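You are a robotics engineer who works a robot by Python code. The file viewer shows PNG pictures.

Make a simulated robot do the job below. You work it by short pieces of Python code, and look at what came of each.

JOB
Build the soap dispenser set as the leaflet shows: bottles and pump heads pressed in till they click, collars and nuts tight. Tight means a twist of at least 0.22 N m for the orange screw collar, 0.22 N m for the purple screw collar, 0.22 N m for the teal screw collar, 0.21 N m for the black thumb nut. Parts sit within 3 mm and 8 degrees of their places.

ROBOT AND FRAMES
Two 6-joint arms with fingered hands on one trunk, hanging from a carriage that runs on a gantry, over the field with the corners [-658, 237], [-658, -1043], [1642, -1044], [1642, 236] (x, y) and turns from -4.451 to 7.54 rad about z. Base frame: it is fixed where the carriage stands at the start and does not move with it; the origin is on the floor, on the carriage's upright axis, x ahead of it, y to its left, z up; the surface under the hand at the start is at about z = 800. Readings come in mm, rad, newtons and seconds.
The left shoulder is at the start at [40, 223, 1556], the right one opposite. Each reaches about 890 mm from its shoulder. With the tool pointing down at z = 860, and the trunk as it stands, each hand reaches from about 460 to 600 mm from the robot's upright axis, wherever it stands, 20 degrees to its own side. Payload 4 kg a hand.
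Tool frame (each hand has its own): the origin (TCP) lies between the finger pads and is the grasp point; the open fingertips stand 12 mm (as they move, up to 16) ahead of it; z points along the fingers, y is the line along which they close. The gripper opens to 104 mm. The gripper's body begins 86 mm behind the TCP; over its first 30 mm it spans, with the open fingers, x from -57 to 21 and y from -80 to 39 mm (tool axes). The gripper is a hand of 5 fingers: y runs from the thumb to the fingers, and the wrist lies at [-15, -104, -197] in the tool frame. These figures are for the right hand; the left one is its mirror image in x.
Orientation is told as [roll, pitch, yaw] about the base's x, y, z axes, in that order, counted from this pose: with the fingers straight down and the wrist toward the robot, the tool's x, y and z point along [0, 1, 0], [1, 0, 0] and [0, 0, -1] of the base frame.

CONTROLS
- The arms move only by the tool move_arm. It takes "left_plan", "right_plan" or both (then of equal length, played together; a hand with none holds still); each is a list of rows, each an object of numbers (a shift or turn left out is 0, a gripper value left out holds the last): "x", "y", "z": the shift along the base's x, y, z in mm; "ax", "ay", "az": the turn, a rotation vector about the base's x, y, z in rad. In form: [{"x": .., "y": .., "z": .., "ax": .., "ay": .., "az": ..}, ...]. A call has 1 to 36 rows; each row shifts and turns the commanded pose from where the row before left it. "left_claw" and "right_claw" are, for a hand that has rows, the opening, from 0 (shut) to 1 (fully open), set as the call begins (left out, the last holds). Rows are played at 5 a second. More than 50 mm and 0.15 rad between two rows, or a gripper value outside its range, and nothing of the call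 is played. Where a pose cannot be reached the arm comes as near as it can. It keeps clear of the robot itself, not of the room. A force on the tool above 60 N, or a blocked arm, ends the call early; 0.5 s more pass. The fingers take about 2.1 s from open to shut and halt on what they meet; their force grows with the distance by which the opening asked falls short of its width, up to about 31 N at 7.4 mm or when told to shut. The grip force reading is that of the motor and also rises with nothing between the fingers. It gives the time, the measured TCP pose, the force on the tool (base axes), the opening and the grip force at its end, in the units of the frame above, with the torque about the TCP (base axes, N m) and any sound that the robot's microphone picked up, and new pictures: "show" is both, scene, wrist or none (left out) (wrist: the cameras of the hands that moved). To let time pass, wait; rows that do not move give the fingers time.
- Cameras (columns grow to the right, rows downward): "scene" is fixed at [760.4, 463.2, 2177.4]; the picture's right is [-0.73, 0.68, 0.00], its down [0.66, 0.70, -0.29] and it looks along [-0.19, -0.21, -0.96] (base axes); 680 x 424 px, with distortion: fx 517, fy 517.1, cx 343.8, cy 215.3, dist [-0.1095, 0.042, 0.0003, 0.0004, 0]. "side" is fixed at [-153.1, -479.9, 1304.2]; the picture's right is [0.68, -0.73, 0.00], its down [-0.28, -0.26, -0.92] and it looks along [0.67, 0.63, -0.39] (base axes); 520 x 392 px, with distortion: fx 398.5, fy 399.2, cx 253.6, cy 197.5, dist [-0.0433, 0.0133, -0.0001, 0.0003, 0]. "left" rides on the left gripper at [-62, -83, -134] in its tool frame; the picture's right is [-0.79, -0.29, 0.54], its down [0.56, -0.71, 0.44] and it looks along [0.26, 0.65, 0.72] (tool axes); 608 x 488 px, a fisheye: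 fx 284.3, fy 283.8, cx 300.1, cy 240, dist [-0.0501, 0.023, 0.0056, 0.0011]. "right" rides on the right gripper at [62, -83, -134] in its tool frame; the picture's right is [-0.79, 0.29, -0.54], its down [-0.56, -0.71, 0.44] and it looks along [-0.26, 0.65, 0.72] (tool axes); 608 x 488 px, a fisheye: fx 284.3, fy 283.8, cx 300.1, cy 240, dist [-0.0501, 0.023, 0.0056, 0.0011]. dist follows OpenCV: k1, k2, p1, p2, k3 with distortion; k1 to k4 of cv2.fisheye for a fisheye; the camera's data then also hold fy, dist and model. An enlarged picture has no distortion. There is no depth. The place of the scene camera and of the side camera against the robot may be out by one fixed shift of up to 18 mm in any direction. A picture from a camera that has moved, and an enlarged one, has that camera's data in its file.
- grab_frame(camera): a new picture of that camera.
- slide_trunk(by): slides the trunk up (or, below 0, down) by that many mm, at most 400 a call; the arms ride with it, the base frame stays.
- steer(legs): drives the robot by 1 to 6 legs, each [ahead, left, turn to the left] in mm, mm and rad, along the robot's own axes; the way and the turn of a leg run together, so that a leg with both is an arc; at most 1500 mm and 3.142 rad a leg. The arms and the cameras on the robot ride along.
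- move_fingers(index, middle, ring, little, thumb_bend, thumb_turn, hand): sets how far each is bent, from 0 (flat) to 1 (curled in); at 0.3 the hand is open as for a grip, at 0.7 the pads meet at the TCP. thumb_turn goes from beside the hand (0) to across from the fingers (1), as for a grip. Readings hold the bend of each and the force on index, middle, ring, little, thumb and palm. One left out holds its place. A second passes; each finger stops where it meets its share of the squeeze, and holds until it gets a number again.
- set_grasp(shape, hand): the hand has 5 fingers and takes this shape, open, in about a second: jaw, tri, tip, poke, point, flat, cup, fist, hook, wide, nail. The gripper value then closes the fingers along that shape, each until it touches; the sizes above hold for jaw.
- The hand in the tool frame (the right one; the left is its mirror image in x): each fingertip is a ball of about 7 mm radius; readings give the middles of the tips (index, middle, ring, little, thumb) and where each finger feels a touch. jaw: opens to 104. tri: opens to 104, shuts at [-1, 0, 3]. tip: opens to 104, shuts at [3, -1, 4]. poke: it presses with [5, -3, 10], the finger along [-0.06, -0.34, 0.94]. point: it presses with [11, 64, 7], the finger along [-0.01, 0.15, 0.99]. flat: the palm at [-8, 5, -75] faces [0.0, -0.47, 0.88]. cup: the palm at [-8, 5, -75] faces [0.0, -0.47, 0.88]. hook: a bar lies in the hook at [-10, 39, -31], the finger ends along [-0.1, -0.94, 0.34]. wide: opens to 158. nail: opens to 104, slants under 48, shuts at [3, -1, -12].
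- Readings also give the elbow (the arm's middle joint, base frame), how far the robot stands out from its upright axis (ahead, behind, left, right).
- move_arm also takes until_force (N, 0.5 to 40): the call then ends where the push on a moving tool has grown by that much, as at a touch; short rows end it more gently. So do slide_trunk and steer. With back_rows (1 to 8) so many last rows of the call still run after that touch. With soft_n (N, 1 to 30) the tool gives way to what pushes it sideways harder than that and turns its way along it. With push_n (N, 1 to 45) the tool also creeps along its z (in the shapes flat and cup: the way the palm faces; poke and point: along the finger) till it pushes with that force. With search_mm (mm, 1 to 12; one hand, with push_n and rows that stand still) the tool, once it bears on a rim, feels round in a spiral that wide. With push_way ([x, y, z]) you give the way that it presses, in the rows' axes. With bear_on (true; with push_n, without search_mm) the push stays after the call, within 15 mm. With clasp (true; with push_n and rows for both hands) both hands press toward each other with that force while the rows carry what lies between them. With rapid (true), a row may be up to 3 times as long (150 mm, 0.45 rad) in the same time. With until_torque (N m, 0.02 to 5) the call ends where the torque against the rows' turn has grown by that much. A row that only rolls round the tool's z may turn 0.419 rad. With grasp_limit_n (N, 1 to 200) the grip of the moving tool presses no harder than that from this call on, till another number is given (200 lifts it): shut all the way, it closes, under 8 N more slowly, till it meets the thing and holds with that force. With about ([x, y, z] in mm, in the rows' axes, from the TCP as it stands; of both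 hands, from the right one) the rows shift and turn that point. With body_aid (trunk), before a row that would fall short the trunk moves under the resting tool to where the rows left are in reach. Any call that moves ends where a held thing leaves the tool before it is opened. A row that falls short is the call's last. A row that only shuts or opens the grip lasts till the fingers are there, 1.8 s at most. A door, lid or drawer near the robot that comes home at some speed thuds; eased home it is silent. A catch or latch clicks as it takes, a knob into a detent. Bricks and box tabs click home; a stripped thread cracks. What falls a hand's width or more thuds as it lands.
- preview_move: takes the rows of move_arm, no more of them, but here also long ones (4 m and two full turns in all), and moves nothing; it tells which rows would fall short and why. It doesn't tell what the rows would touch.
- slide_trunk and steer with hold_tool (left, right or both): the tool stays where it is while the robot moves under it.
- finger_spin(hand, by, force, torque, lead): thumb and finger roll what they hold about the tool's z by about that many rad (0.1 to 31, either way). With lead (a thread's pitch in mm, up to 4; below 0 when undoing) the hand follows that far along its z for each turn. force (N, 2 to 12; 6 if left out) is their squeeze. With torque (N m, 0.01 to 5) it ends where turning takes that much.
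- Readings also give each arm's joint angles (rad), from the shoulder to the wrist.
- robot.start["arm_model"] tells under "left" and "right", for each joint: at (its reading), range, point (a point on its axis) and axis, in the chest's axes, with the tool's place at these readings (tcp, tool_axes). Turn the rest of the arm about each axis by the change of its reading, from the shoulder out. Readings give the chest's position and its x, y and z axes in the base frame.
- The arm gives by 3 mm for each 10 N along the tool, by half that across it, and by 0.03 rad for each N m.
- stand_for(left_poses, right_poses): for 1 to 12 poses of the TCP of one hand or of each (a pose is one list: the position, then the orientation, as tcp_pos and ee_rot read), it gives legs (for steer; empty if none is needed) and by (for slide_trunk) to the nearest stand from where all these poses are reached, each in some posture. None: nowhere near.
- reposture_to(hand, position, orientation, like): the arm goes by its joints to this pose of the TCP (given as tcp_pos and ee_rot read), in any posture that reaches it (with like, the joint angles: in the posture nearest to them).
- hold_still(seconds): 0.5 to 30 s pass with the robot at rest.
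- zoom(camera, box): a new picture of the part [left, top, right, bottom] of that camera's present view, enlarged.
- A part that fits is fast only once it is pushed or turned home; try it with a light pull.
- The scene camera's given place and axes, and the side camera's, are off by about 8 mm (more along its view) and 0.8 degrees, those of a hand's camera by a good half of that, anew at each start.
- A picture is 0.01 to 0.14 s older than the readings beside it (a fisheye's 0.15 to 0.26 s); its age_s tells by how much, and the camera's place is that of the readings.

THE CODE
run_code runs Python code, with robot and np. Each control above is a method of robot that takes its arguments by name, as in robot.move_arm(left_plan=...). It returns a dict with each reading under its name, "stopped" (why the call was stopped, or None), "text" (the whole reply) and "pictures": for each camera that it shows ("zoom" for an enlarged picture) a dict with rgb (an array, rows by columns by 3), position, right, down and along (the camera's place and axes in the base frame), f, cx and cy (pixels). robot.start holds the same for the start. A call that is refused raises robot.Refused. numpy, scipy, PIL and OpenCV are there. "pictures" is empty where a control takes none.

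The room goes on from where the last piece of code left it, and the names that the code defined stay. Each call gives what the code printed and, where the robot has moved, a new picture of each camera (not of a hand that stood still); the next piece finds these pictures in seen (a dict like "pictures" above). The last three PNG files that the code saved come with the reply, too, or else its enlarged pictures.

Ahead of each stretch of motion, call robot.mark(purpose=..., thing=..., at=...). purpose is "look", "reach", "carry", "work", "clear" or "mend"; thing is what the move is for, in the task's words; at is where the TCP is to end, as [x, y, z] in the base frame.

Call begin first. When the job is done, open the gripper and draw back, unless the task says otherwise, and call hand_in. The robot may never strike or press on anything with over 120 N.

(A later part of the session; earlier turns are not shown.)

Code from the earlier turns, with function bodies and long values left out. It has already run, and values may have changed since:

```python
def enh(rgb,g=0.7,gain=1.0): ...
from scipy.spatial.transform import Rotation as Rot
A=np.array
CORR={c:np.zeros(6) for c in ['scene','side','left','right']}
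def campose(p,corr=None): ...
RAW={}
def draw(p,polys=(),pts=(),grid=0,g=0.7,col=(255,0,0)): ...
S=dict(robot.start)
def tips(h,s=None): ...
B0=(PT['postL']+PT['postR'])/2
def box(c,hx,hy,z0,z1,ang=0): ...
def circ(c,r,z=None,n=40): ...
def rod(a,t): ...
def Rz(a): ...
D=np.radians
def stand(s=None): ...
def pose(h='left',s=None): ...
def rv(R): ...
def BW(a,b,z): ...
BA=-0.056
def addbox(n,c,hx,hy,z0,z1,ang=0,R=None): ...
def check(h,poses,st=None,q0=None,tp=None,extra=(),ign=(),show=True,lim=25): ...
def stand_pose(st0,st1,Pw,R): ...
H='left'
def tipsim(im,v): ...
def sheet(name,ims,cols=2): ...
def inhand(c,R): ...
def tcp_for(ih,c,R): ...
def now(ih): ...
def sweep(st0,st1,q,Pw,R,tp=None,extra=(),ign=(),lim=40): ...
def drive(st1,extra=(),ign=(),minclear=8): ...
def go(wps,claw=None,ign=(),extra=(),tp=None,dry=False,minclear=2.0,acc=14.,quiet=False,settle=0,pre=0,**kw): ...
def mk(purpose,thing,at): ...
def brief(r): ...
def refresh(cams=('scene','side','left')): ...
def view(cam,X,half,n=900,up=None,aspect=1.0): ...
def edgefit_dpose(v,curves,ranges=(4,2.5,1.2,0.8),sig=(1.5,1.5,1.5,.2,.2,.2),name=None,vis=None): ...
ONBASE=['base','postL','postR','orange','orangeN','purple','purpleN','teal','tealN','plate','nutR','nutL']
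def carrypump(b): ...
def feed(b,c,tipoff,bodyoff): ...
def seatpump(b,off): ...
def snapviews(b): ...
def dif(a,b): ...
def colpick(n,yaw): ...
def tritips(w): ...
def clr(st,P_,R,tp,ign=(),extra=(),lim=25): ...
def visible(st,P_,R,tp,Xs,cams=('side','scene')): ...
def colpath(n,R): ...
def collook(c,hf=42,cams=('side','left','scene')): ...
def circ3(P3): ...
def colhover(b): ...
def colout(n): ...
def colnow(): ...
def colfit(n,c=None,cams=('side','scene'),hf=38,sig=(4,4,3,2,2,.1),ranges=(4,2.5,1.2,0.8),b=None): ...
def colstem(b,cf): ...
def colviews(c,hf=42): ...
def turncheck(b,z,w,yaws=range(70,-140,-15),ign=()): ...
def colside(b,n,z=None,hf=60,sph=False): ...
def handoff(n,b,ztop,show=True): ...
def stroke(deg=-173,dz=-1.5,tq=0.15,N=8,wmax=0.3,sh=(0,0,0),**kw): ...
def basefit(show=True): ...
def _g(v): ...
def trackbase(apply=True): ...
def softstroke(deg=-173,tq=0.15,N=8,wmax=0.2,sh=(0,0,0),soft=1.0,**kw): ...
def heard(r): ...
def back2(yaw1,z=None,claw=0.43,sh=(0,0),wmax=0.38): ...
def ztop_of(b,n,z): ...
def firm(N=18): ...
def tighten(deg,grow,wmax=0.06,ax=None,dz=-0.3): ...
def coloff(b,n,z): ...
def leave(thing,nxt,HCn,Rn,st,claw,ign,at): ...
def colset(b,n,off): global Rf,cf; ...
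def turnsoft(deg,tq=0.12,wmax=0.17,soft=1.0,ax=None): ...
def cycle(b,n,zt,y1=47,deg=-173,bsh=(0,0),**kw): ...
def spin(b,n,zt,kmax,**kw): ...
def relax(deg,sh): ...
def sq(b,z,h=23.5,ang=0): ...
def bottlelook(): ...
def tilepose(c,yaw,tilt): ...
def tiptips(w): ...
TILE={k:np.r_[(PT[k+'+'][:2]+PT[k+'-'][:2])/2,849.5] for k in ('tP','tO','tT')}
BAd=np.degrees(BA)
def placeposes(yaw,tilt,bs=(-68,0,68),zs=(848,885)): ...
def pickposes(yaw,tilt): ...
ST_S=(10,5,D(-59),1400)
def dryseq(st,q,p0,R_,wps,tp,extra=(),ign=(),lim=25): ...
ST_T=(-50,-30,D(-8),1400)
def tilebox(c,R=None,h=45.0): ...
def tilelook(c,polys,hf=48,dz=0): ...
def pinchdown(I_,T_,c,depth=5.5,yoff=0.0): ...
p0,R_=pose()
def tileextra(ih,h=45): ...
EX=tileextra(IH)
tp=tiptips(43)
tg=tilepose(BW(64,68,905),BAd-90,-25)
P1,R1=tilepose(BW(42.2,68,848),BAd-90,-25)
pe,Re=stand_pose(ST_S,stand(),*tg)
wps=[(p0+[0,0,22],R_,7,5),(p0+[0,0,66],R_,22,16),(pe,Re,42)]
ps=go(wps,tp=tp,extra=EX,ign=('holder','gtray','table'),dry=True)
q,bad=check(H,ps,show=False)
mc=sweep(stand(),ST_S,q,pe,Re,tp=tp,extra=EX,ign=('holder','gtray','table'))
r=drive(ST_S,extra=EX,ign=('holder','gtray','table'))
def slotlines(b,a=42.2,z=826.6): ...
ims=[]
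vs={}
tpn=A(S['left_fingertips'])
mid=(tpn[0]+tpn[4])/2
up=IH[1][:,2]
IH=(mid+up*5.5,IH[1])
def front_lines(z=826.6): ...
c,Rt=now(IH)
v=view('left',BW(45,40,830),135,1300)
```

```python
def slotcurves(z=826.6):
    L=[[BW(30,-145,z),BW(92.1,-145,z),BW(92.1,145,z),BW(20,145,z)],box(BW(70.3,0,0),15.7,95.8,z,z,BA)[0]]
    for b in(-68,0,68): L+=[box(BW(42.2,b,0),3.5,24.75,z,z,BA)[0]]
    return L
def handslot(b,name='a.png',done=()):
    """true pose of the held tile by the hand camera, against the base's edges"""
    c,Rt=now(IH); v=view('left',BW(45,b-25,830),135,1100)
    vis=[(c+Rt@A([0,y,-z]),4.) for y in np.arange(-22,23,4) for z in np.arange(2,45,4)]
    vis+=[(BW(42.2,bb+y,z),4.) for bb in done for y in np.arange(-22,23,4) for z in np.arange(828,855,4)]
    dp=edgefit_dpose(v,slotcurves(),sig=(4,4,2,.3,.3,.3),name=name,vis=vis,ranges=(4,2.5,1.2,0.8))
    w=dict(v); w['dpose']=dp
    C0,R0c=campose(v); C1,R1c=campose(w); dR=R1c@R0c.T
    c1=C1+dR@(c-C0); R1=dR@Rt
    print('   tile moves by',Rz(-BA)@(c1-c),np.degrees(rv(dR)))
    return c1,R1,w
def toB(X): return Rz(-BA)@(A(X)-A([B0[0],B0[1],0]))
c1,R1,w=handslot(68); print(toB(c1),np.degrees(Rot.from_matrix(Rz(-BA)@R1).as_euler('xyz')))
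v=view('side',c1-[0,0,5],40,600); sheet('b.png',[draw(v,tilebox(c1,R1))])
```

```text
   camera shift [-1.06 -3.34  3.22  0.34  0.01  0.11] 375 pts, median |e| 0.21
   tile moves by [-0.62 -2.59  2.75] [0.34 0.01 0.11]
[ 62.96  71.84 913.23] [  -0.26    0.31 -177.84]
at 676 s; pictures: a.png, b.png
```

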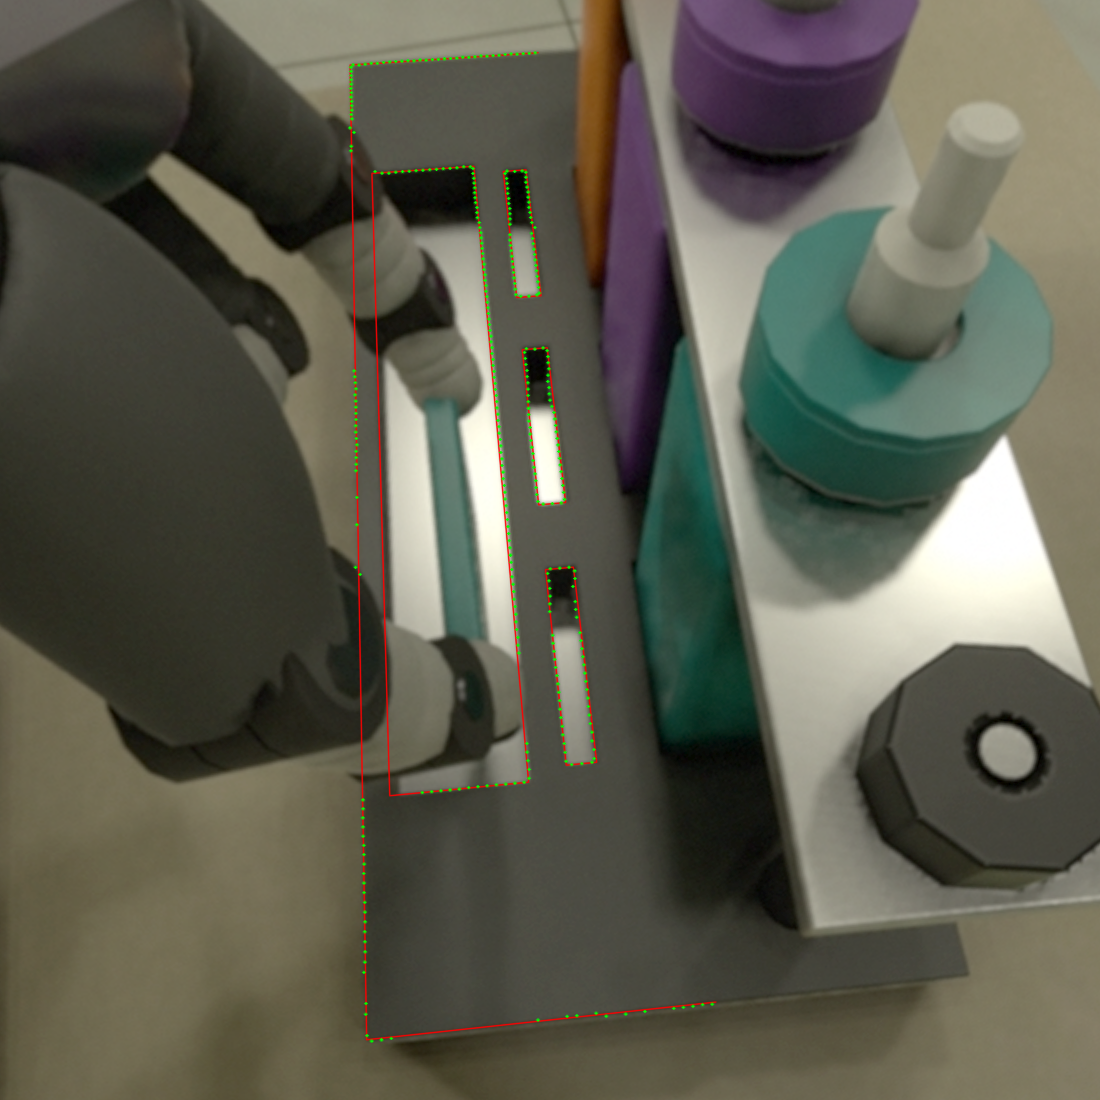

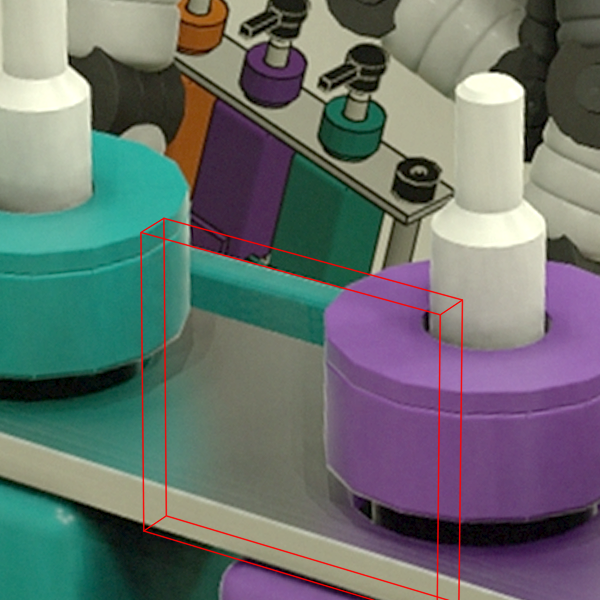

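```python
c,Rt=now(IH); print('reading',toB(c))
v=view('left',BW(30,50,840),160,1300)
vis=[(c+Rt@A([0,y,-z]),4.) for y in np.arange(-22,23,4) for z in np.arange(2,45,4)]
extra=[[BW(21.7,-60,925.7),BW(21.7,140,925.7),BW(-15,140,925.7)],circ(BW(0,125,939.7),3)]
for name,cv_,sg in (('zfix',slotcurves(),(4,4,0.05,.3,.3,.3)),('plate',slotcurves()+extra,(4,4,4,.5,.5,.5)),('rigid',slotcurves()+extra,(4,4,4,.02,.02,.02))):
    dp=edgefit_dpose(v,cv_,sig=sg,name='a.png' if name=='plate' else None,vis=vis,ranges=(6,4,2.5,1.2,0.8))
    w=dict(v); w['dpose']=dp; C0,R0c=campose(v); C1,R1c=campose(w); dR=R1c@R0c.T; c1=C1+dR@(c-C0)
    print(name,toB(c1))
print(CORR['left'])
```

```text
reading [ 63.58  74.44 910.48]
   camera shift [-1.46 -3.75  4.49  0.52 -0.05  0.17] 370 pts, median |e| 0.23
zfix [ 62.81  71.86 914.25]
   camera shift [-2.06 -3.82  3.75  0.44 -0.18  0.19] 506 pts, median |e| 0.20
plate [ 62.61  71.55 913.62]
   camera shift [-3.47 -3.02  1.12  0.01 -0.52  0.22] 510 pts, median |e| 0.27
rigid [ 62.13  71.2  911.57]
[ 2.89  3.79 -0.08 -0.    0.   -0.  ]
at 676 s; pictures: a.png
```

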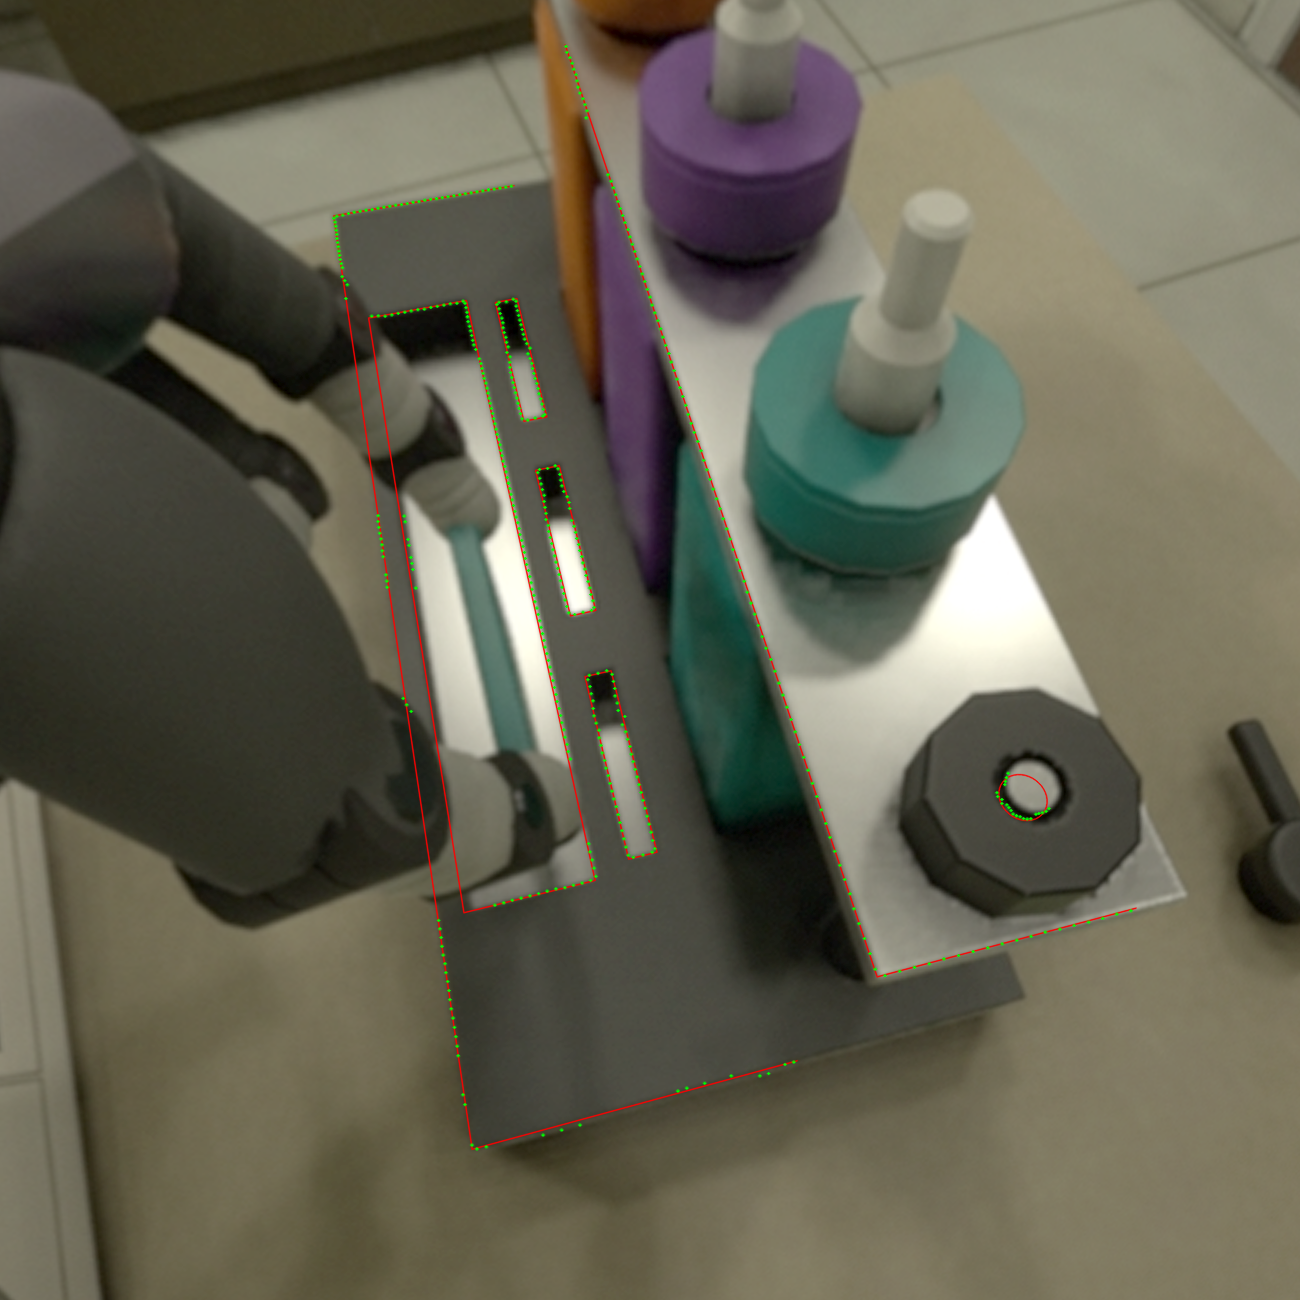

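```python
ihT=inhand(BW(62.7,70.6,910.4),Rz(BA)@Rot.from_euler('xyz',[0,0.3,-177.85],degrees=True).as_matrix())
RT=Rz(BA+np.pi)
Pa,Ra=tcp_for(ihT,BW(44,68,888),RT); Pb,Rb=tcp_for(ihT,BW(42.2,68,877),RT)
EX=tileextra(ihT)
r=go([(Pa,Ra,9,7),(Pb,Rb,4)],acc=4,extra=EX,settle=3,until_force=3,minclear=0); brief(r)
refresh()
c1,R1,w=handslot(68,name=None); print(toB(c1),np.degrees(Rot.from_matrix(Rz(-BA)@R1).as_euler('xyz')), toB(now(ihT)[0]))
v=view('left',BW(42,68,845),55,900); v2=dict(v); v2['dpose']=w['dpose']
im=draw(v2,tilebox(c1,R1),col=(255,0,0)); im2=draw(v2,slotlines(68),col=(255,255,0))
vsn=view('scene',BW(42,68,850),55,900)
sheet('a.png',[im,im2,draw(vsn,tilebox(*now(ihT))+slotlines(68))],3)
```

```text
left 7 rows; unreachable [] margins [1.11 1.18 1.06 1.3  0.77 2.29] min|q6| 1.22 max dq 0.02 near: {'teal': (12.3, 'hand11', 6), 'base': (5.5, 'held', 6), 'purple': (20.5, 'hand11', 6), 'tealN': (24.9, 'hand11', 6)}
t 678.3 stop: None | tcp [578.1, -89.3, 872.6] rot [-24.8   2.7 -91. ] F [0.7, -0.6, 0.1] M [0.0, -0.04, -0.01] w 42.5 gf 7.5 [7.8, 0.0, 0.1, 0.1, 7.9, 0.0]
   >> left joints allow a turn about the tool's z of: [0.873, -2.443]
   off target [-0.84 -0.72 -0.46] [-0.04 -0.24  0.2 ]
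t 678.3 yaw -91.0 z 872.6 toolF [ 0.59  0.58 -0.41] Mz -0.01 w 42.5 [7.8, 0.0, 0.1, 0.1, 7.9, 0.0] |  []
   camera shift [ 0.68 -0.99  0.21 -0.19  0.06  0.21] 210 pts, median |e| 0.13
   tile moves by [ 1.   -1.36  0.47] [-0.19  0.06  0.21]
[ 43.47  69.6  877.06] [   0.28    0.26 -179.67] [ 41.46  67.15 876.51]
at 678 s; pictures: scene, left, side
```

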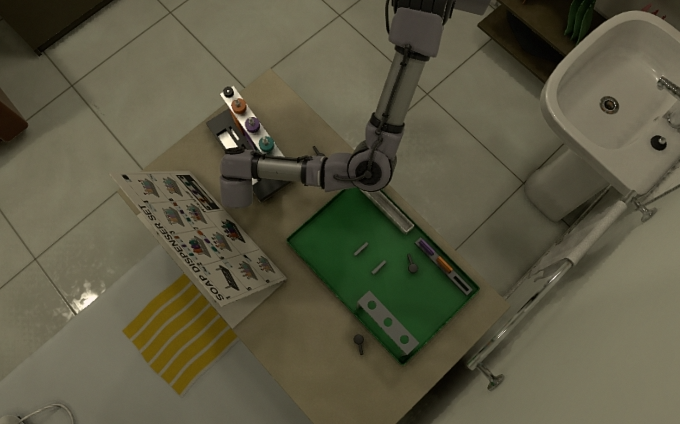

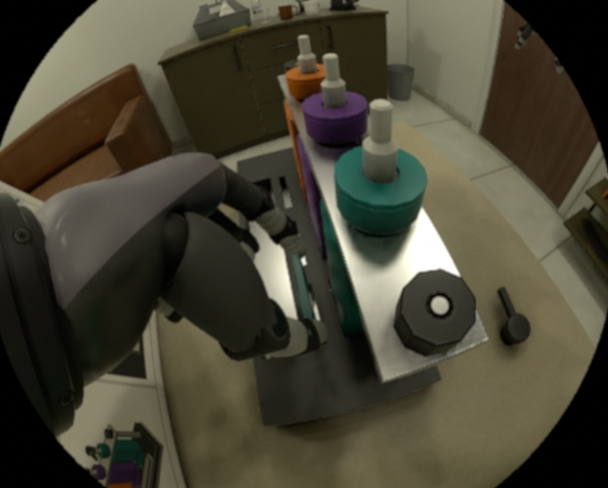

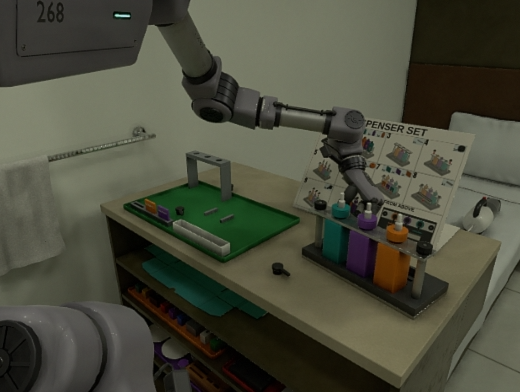

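```python
c1,R1,w=handslot(68,name='b.png')
sheet('c.png',[im,im2],2)
```

```text
camera shift [ 0.56 -0.96  0.21 -0.19  0.03  0.22] 206 pts, median |e| 0.12
   tile moves by [ 0.96 -1.36  0.49] [-0.19  0.03  0.22]
at 678 s; pictures: b.png, c.png
```

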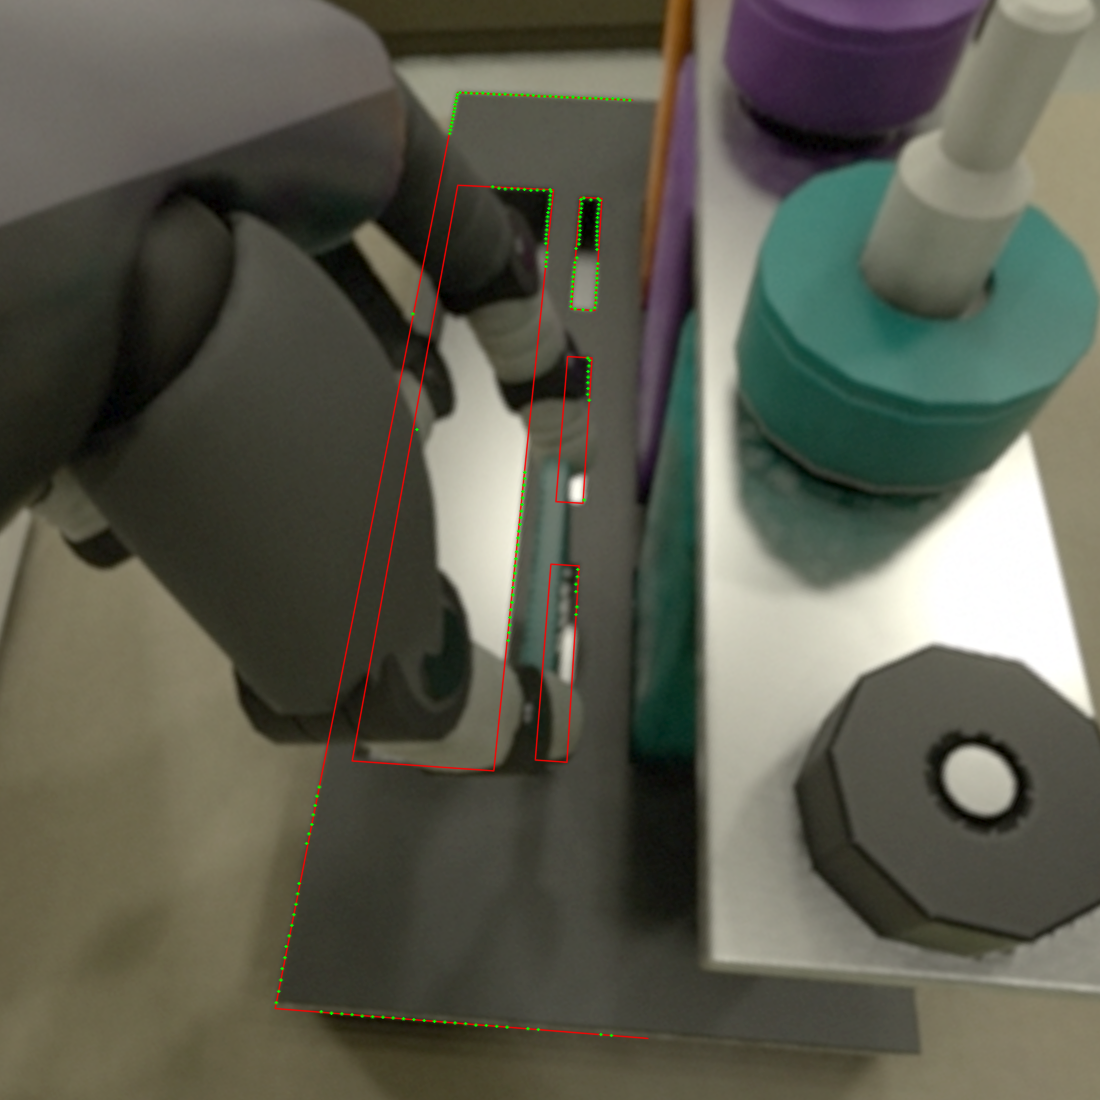

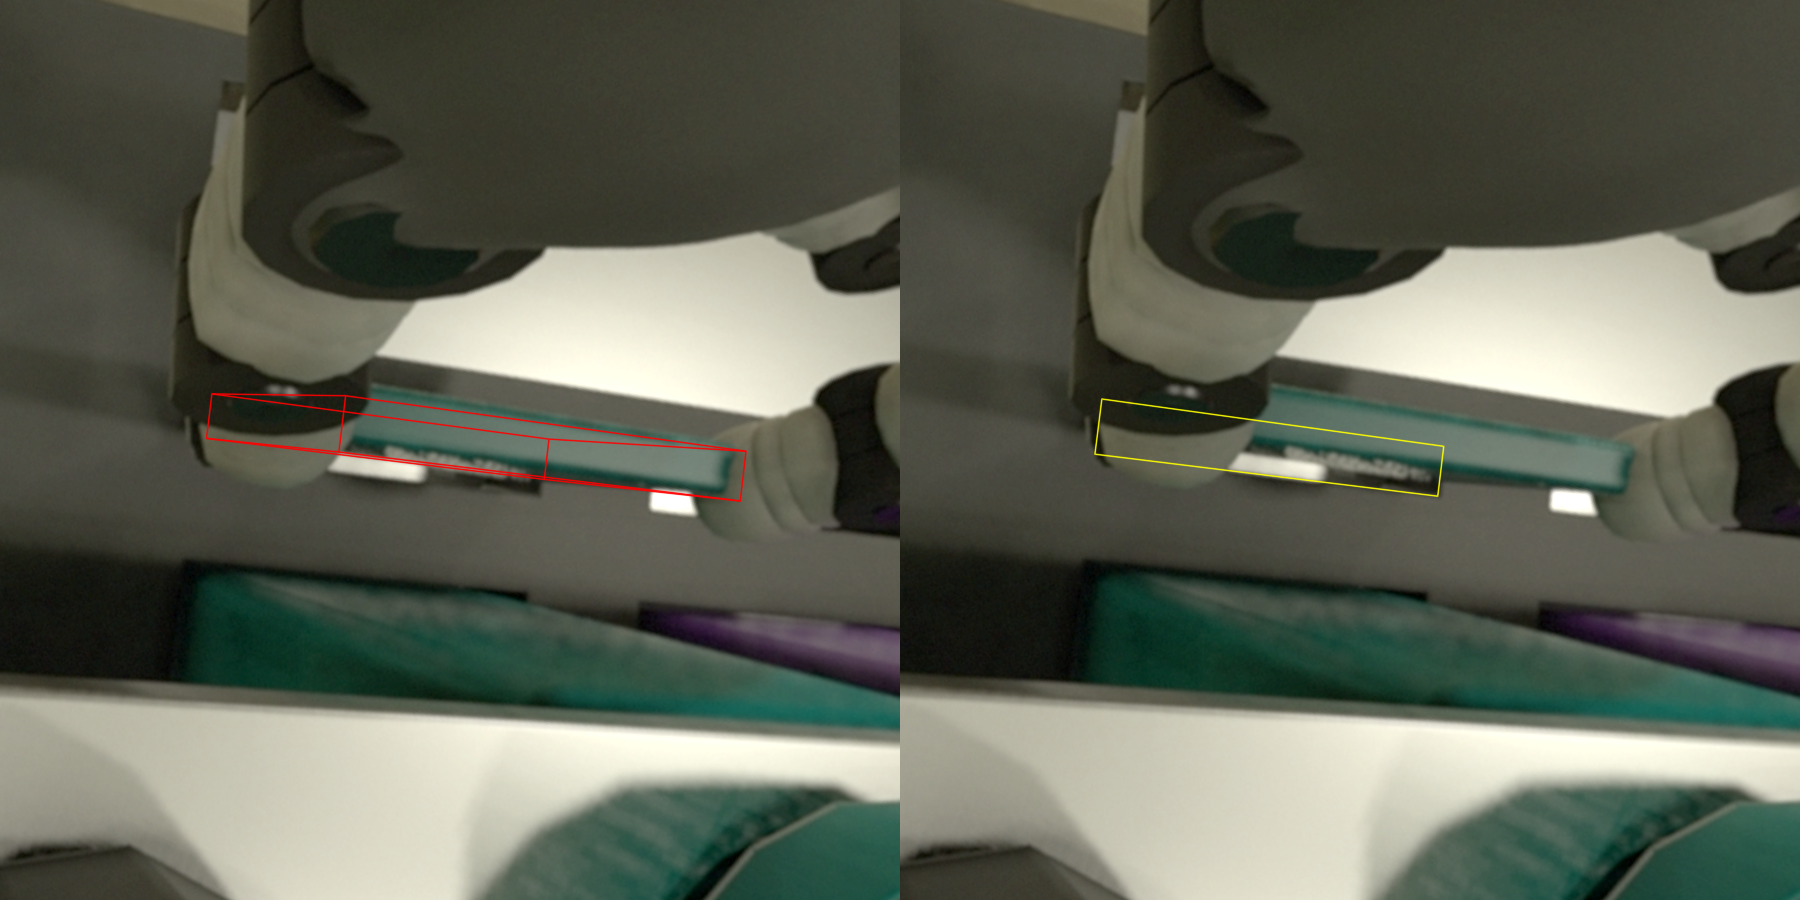

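```python
p=robot.grab_frame(camera='left'); print(p['text'][:1500])
print({k:p['pictures']['left'][k] for k in ('position','right','down','along')})
print({k:RAW['left'][k] for k in ('position','right','down','along')})
print(S['left_fingertips'])
z=robot.zoom(camera='left',box=[255,230,355,360])['pictures']['zoom']
sheet('a.png',[enh(z['rgb'],0.55)])
```

```text
taken
{'position': array([ 581.1,  -14. , 1025.3]), 'right': array([-0.94,  0.31, -0.15]), 'down': array([ 0.34,  0.73, -0.59]), 'along': array([-0.08, -0.61, -0.79])}
{'position': array([ 579.4 ,  -12.92, 1022.88]), 'right': array([-0.94,  0.31, -0.15]), 'down': array([ 0.34,  0.73, -0.59]), 'along': array([-0.08, -0.61, -0.79])}
[[-8.3, 28.1, 4.2], [10.5, -3.0, -59.4], [27.3, -4.3, -64.8], [42.9, -6.6, -69.7], [-0.1, -29.2, 3.1]]
at 678 s; pictures: a.png
```

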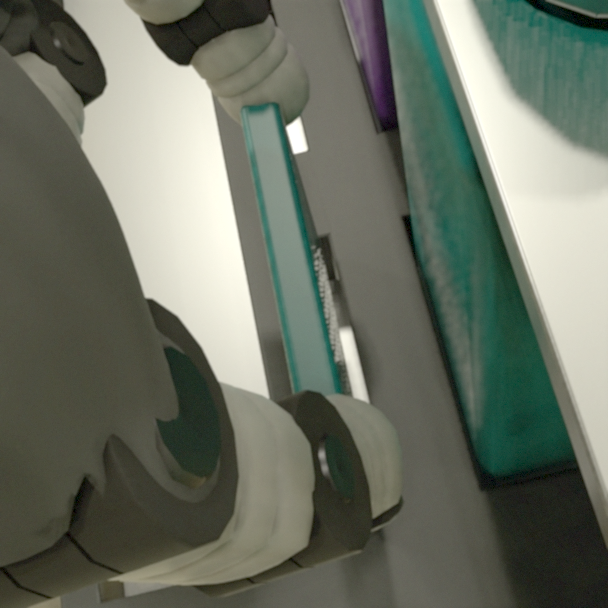

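```python
def sharp(X,half,n=900):
    v=view('left',X,half,n,up=Rz(BA)@A([0,-1.,0])); v['dpose']=w['dpose']; return v
X=c1+A(Rz(BA)@A([0,-14,-12.]))
v=sharp(X,30)
ctry=BW(44.45,69.6,877.0); Rtry=Rz(BA)@rod(A([0,1.,0]),D(1.0))@Rz(np.pi+D(0.2))
sheet('a.png',[draw(v,[],g=0.5),draw(v,tilebox(ctry,Rtry)+slotlines(68),g=0.5)],2)
print(toB(ctry+Rtry@A([0,0,-45])))
```

```text
[ 43.66  69.6  832.01]
at 678 s; pictures: a.png
```

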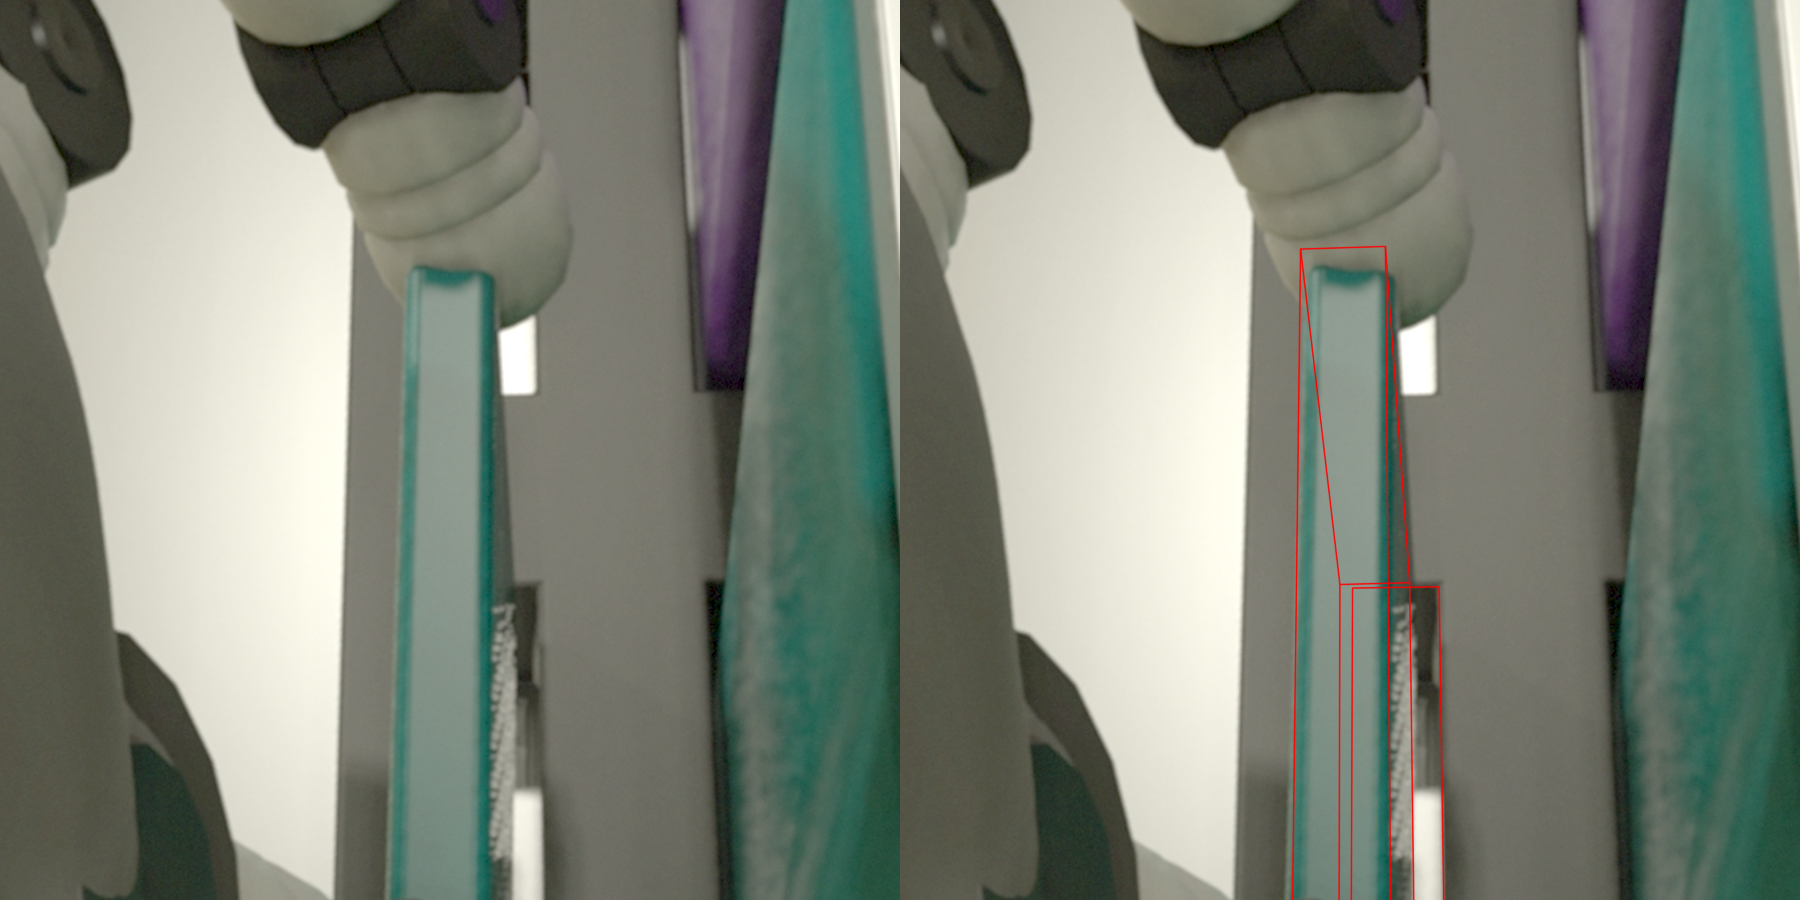

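```python
def tileinsert(ctrue,Rtrue,b,zend=853.0,force=2.0):
    global ihT
    ihT=inhand(ctrue,Rtrue)
    Pa,Ra=tcp_for(ihT,BW(42.2,b,ctrue[2]-1.5),RT); Pb,_=tcp_for(ihT,BW(42.2,b,868),RT); Pc,_=tcp_for(ihT,BW(42.2,b,zend),RT)
    r=go([(Pa,Ra,1.5,0.8),(Pb,Ra,1.8,1),(Pc,Ra,3)],acc=2,until_force=force,minclear=-30); brief(r); print(toB(now(ihT)[0]),r['stopped']); return r
r=tileinsert(ctry,Rtry,68)
```

```text
left 14 rows; unreachable [] margins [1.1  1.13 1.07 1.36 0.78 2.24] min|q6| 1.21 max dq 0.01 near: {'purple': (16.8, 'hand11', 13), 'teal': (9.7, 'hand11', 4), 'tealN': (23.3, 'hand11', 4), 'base': (12.5, 'hand27', 13)}
t 681.9 stop: stopped in row 14 (left hand): the force on the tool changed by as much as was asked; the commanded pose now lies on the row's line, as far along as the tool got | tcp [577.0, -90.1, 852.1] rot [-24.    2.8 -91.4] F [0.6, -0.2, 1.5] M [0.02, 0.02, 0.02] w 42.6 gf 7.6 [7.8, 0.1, 0.1, 0.0, 7.7, 0.0]
   >> left joints allow a turn about the tool's z of: [0.698, -2.618] / stopped in row 14 (left hand): the force on the tool changed by as much as was asked; the commanded pose now lies on the row's line, as far along as the tool got
   off target [1.26 0.52 3.43] [ 0.18  0.25 -0.24]
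t 681.9 yaw -91.4 z 852.1 toolF [-0.06  0.11 -1.62] Mz 0.02 w 42.6 [7.8, 0.1, 0.1, 0.0, 7.7, 0.0] | stopped in row 14 (left hand): the force on the tool changed by as muc []
[ 43.39  68.68 856.45] stopped in row 14 (left hand): the force on the tool changed by as much as was asked; the commanded pose now lies on the row's line, as far along as the tool got
at 682 s; pictures: scene, left, side
```

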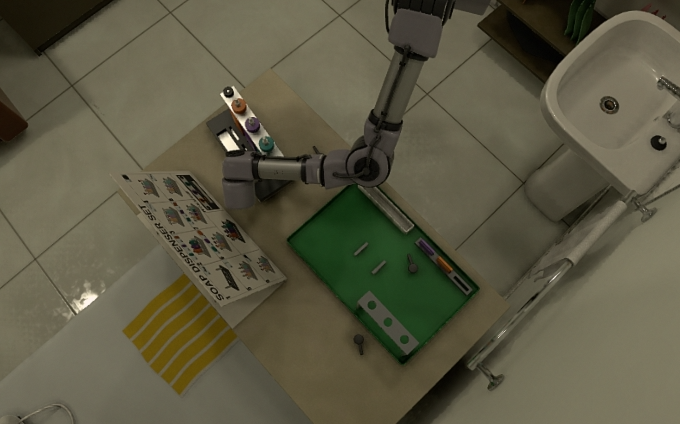

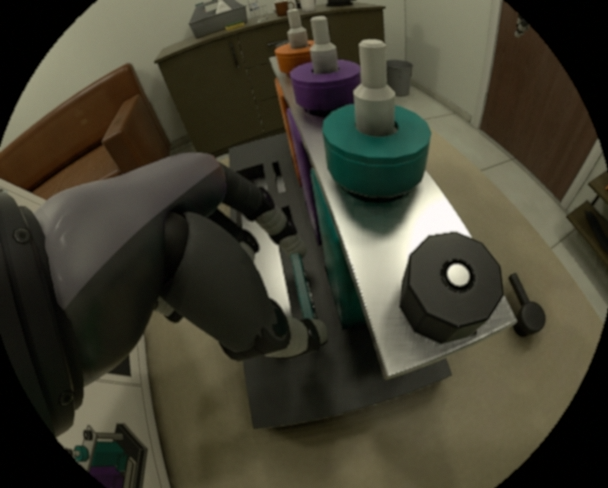

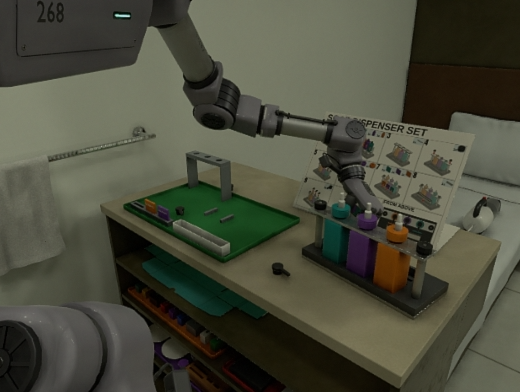

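```python
refresh()
c1,R1,w=handslot(68,name=None); print(toB(c1),np.degrees(Rot.from_matrix(Rz(-BA)@R1).as_euler('xyz')))
v=sharp(BW(42.2,56,845),30)
sheet('a.png',[draw(v,[],g=0.5),draw(v,tilebox(BW(42.2,68,853.8),RT,h=27.2)+slotlines(68),g=0.5)],2)
```

```text
camera shift [ 0.79 -2.6  -0.56  0.21  0.36  0.23] 231 pts, median |e| 0.13
   tile moves by [ 0.48 -2.04 -0.82] [0.21 0.36 0.23]
[ 41.91  68.02 855.18] [ -0.22   0.65 179.9 ]
at 682 s; pictures: a.png
```

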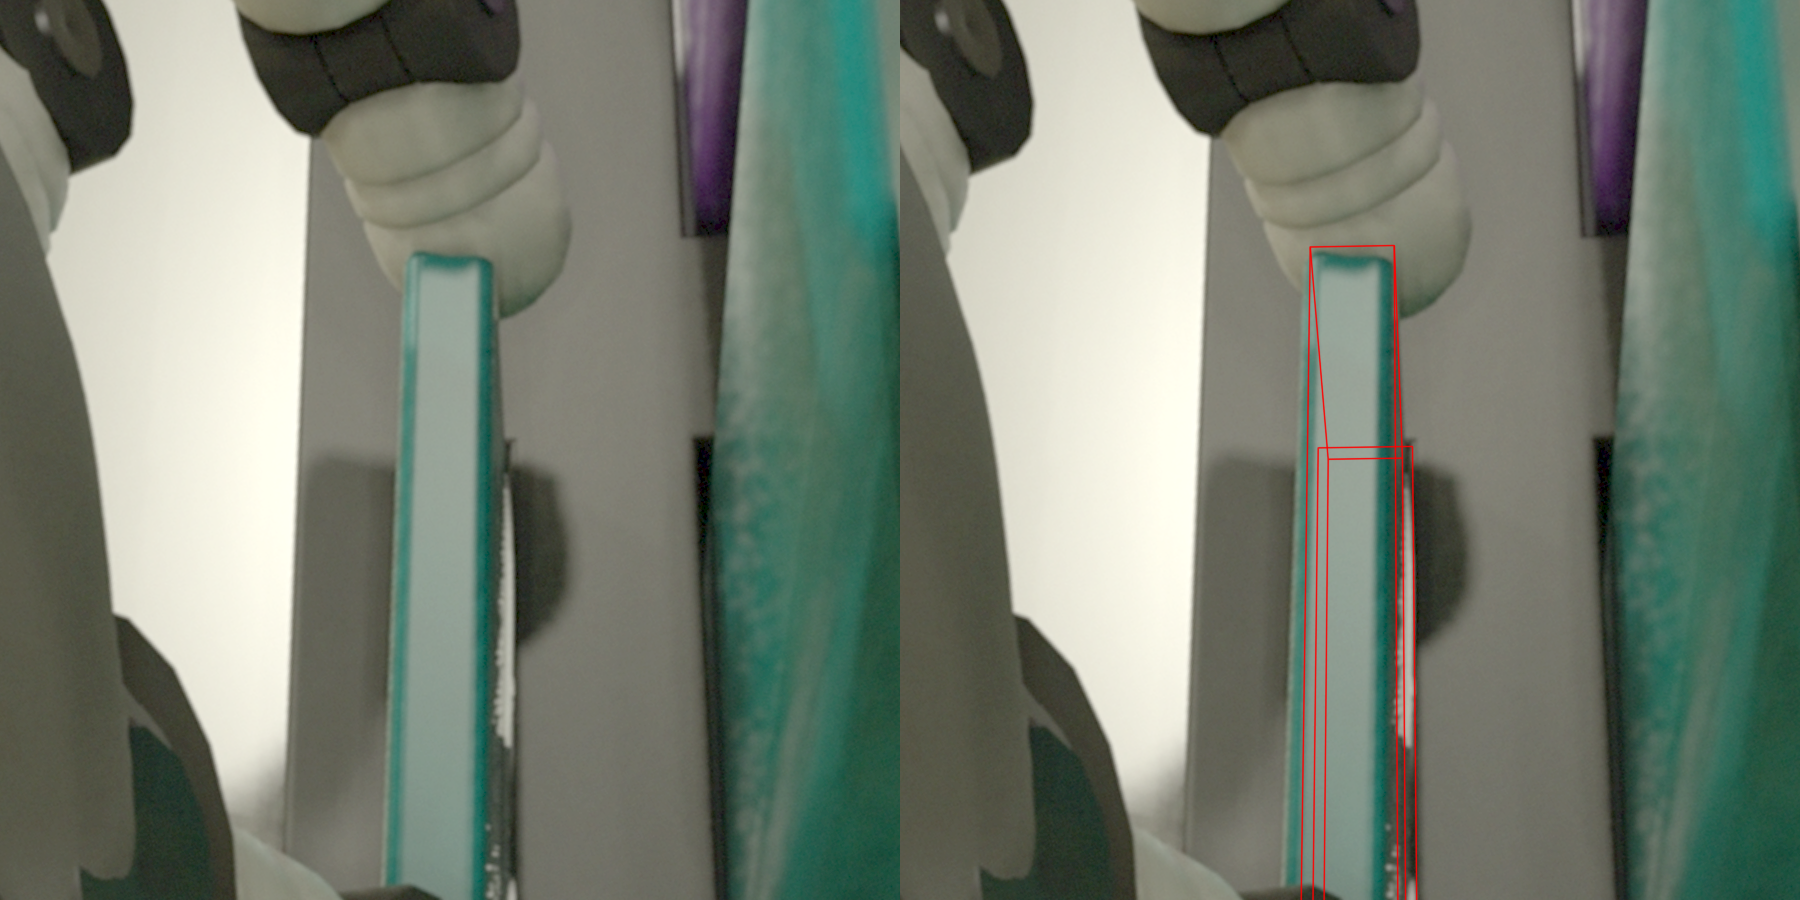

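```python
addbox('tTs',BW(42.2,68,0),2.75,23.75,809,853.8,BA); ONBASE.append('tTs')
cO=TILE['tO']+[0,-1,0]
ims=[]
for cam in ('side','scene'):
    v=view(cam,(TILE['tO']+TILE['tP'])/2-[0,0,10],65,900); ims.append(draw(v,tilebox(cO,h=30)+tilebox(TILE['tP'],h=30)))
sheet('a.png',ims,2)
```

```text
at 682 s; pictures: a.png
```

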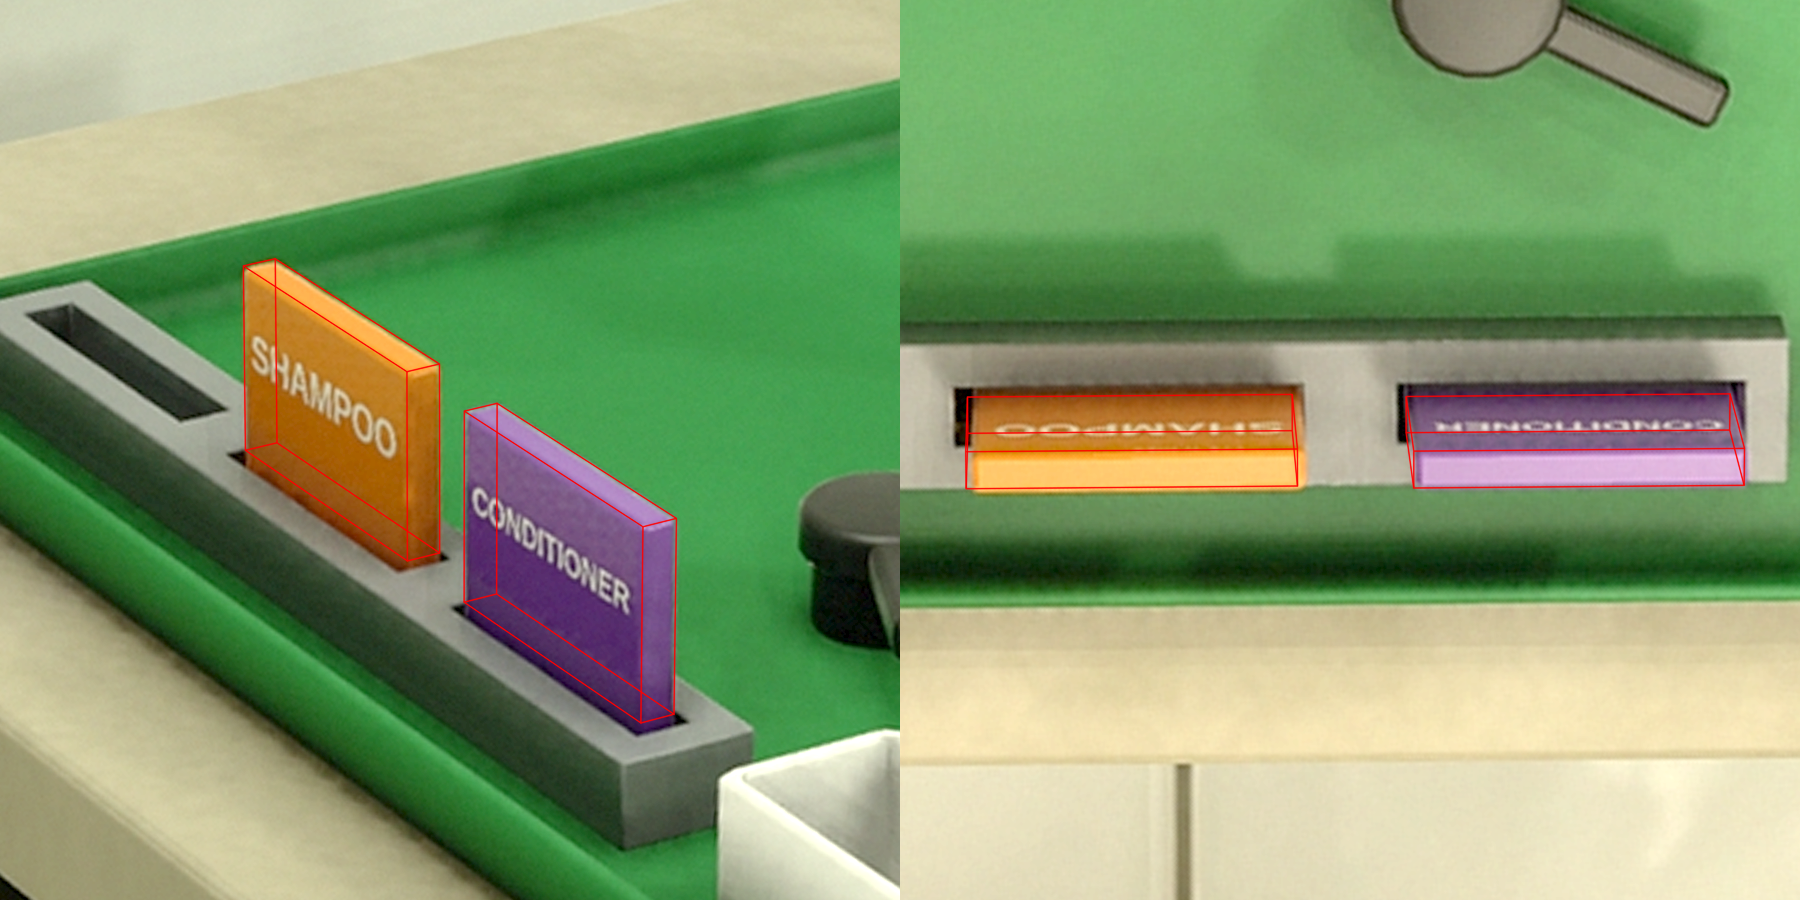

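```python
TILE['tO']=A([391.9,444.1,849.5]); addbox('tO',TILE['tO'],3,24,805,850)
def tile_leave(thing,nxt,st,tg,at,claw=0.54,tpn=None,ign=()):
    p0,R_=pose(); out=Rz(BA)@A([1.,0,0])
    mk('clear',thing,p0+out*22+[0,0,55])
    pe,Re=stand_pose(st,stand(),*tg); tp=tiptips(claw*104)
    wps=[(p0+[0,0,18]+out*1,R_,7,6),(p0+out*26+[0,0,60],R_,20,16),(pe,Re,42)]
    print('   arm first to',pe)
    ps=go(wps,tp=tp,ign=ign,dry=True); q,bad=check(H,ps,show=False); mc=sweep(stand(),st,q,pe,Re,tp=tp)
    return wps,tp,mc,bad
tgO=tilepose(TILE['tO']+[0,0,32],90,-25)
wps,tp,mc,bad=tile_leave('teal label tile','orange label tile',ST_T,tgO,None,ign=('tTs',))
```

```text
arm first to [654.31 -28.15 883.75]
left 27 rows; unreachable [] margins [0.61 0.84 0.72 1.29 0.68 0.8 ] min|q6| 0.47 max dq 0.26 near: {'base': (22.7, 'hand27', 0), 'purple': (13.9, 'hand11', 0), 'teal': (13.4, 'hand11', 0), 'nutL': (24.7, 'hand4', 26)}
sweep [-32.16 -65.74   0.88] near: {'postL': (28.0, 'l:hand4', 0.0), 'plate': (34.3, 'l:hand4', 0.0), 'nutL': (24.7, 'l:hand4', 0.0), 'pumpT': (26.9, 'l:fore', 0.0), 'tP': (24.9, 'l:hand27', 1.0), 'tO': (26.4, 'l:hand27', 1.0)}
at 682 s; pictures: none, as the robot has not moved
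```

```python
def tile_go(thing,nxt,st,tg,at,claw=0.54,ign=()):
    wps,tp,mc,bad=tile_leave(thing,nxt,st,tg,at,claw=claw,ign=ign); assert mc>20 and not bad
    r=go(wps,claw=claw,tp=tp,pre=2,ign=ign); assert not r['stopped']; print(heard(r))
    mk('reach',nxt,at); r=drive(st); print(heard(r)); return r
tgO=tilepose(TILE['tO']+[0,0,46],90,-25)
r=tile_go('teal label tile','orange label tile',ST_T,tgO,tilepose(TILE['tO']-[0,0,5],90,-25)[0],ign=('tTs',))
Ph,Rh=tilepose(TILE['tO']+[0,0.5,13],90-1.9,-25)
r=go([(Ph,Rh,9)],claw=0.475,tp=tiptips(49.4),acc=5,settle=3,minclear=0); print(heard(r))
vs=tilelook(TILE['tO'],tilebox(TILE['tO'],h=30)+tilebox(TILE['tP'],h=30),hf=48,dz=5); print(tips('left')[[0,4]])
```

```text
arm first to [654.31 -28.15 897.75]
left 27 rows; unreachable [] margins [0.6  0.86 0.68 1.28 0.64 0.8 ] min|q6| 0.46 max dq 0.27 near: {'base': (22.7, 'hand27', 0), 'purple': (13.9, 'hand11', 0), 'teal': (13.4, 'hand11', 0)}
sweep [-32.16 -65.74   0.88] near: {'postL': (40.0, 'l:hand4', 0.0), 'nutL': (37.4, 'l:hand4', 0.0), 'pumpT': (35.8, 'l:fore', 0.0), 'tP': (38.8, 'l:hand27', 1.0), 'tO': (39.8, 'l:hand27', 1.0)}
left 27 rows; unreachable [] margins [0.6  0.86 0.68 1.28 0.64 0.8 ] min|q6| 0.46 max dq 0.27 near: {'base': (22.7, 'hand27', 0), 'purple': (13.9, 'hand11', 0), 'teal': (13.4, 'hand11', 0)}
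t 689.0 stop: None | tcp [652.5, -28.4, 896.9] rot [-24.9   2.8  47.5] F [-0.4, 0.4, 0.4] M [0.0, -0.03, 0.0] w 57.9 gf 0.0 [0.0, 0.0, 0.0, 0.1, 0.1, 0.1]
   >> left joints allow a turn about the tool's z of: [1.396, -1.047]
   off target [-1.81 -0.25 -0.85] [ 0.06 -0.07 -0.21]
[]
sweep [-32.02 -65.77   0.88] near: {'postL': (38.3, 'l:hand4', 0.0), 'nutL': (35.8, 'l:hand4', 0.0), 'pumpT': (36.6, 'l:fore', 0.0), 'tP': (37.4, 'l:hand27', 1.0), 'tO': (39.7, 'l:hand27', 1.0)}
t 691.7 stop: None | tcp [390.8, 440.1, 896.8] rot [-24.6   2.8  97.7] F [0.6, -0.2, -0.5] M [0.0, 0.01, 0.01] w 57.9 gf 0.0 [0.0, 0.0, 0.0, 0.1, 0.0, 0.0]
   stand [ -49.9  -30.5   -8.6 1401.9]
[]
left 5 rows; unreachable [] margins [0.88 0.83 0.79 2.55 0.66 0.78] min|q6| 1.25 max dq 0.03 near: {'tP': (6.9, 'hand27', 4), 'tO': (6.2, 'hand27', 4)}
t 693.4 stop: None | tcp [385.3, 445.3, 864.6] rot [-24.9   3.2  96.2] F [0.1, 0.5, 0.5] M [-0.03, 0.0, 0.01] w 49.6 gf 0.0 [0.1, 0.0, 0.1, 0.1, 0.1, 0.0]
   >> left joints allow a turn about the tool's z of: [1.222, -1.047]
   off target [-1.24  0.72  0.85] [-0.25 -0.04 -0.02]
[]
[[390.46 476.6  863.11]
 [389.57 412.78 863.87]]
at 693 s; pictures: scene, right, left, side, a.png
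```

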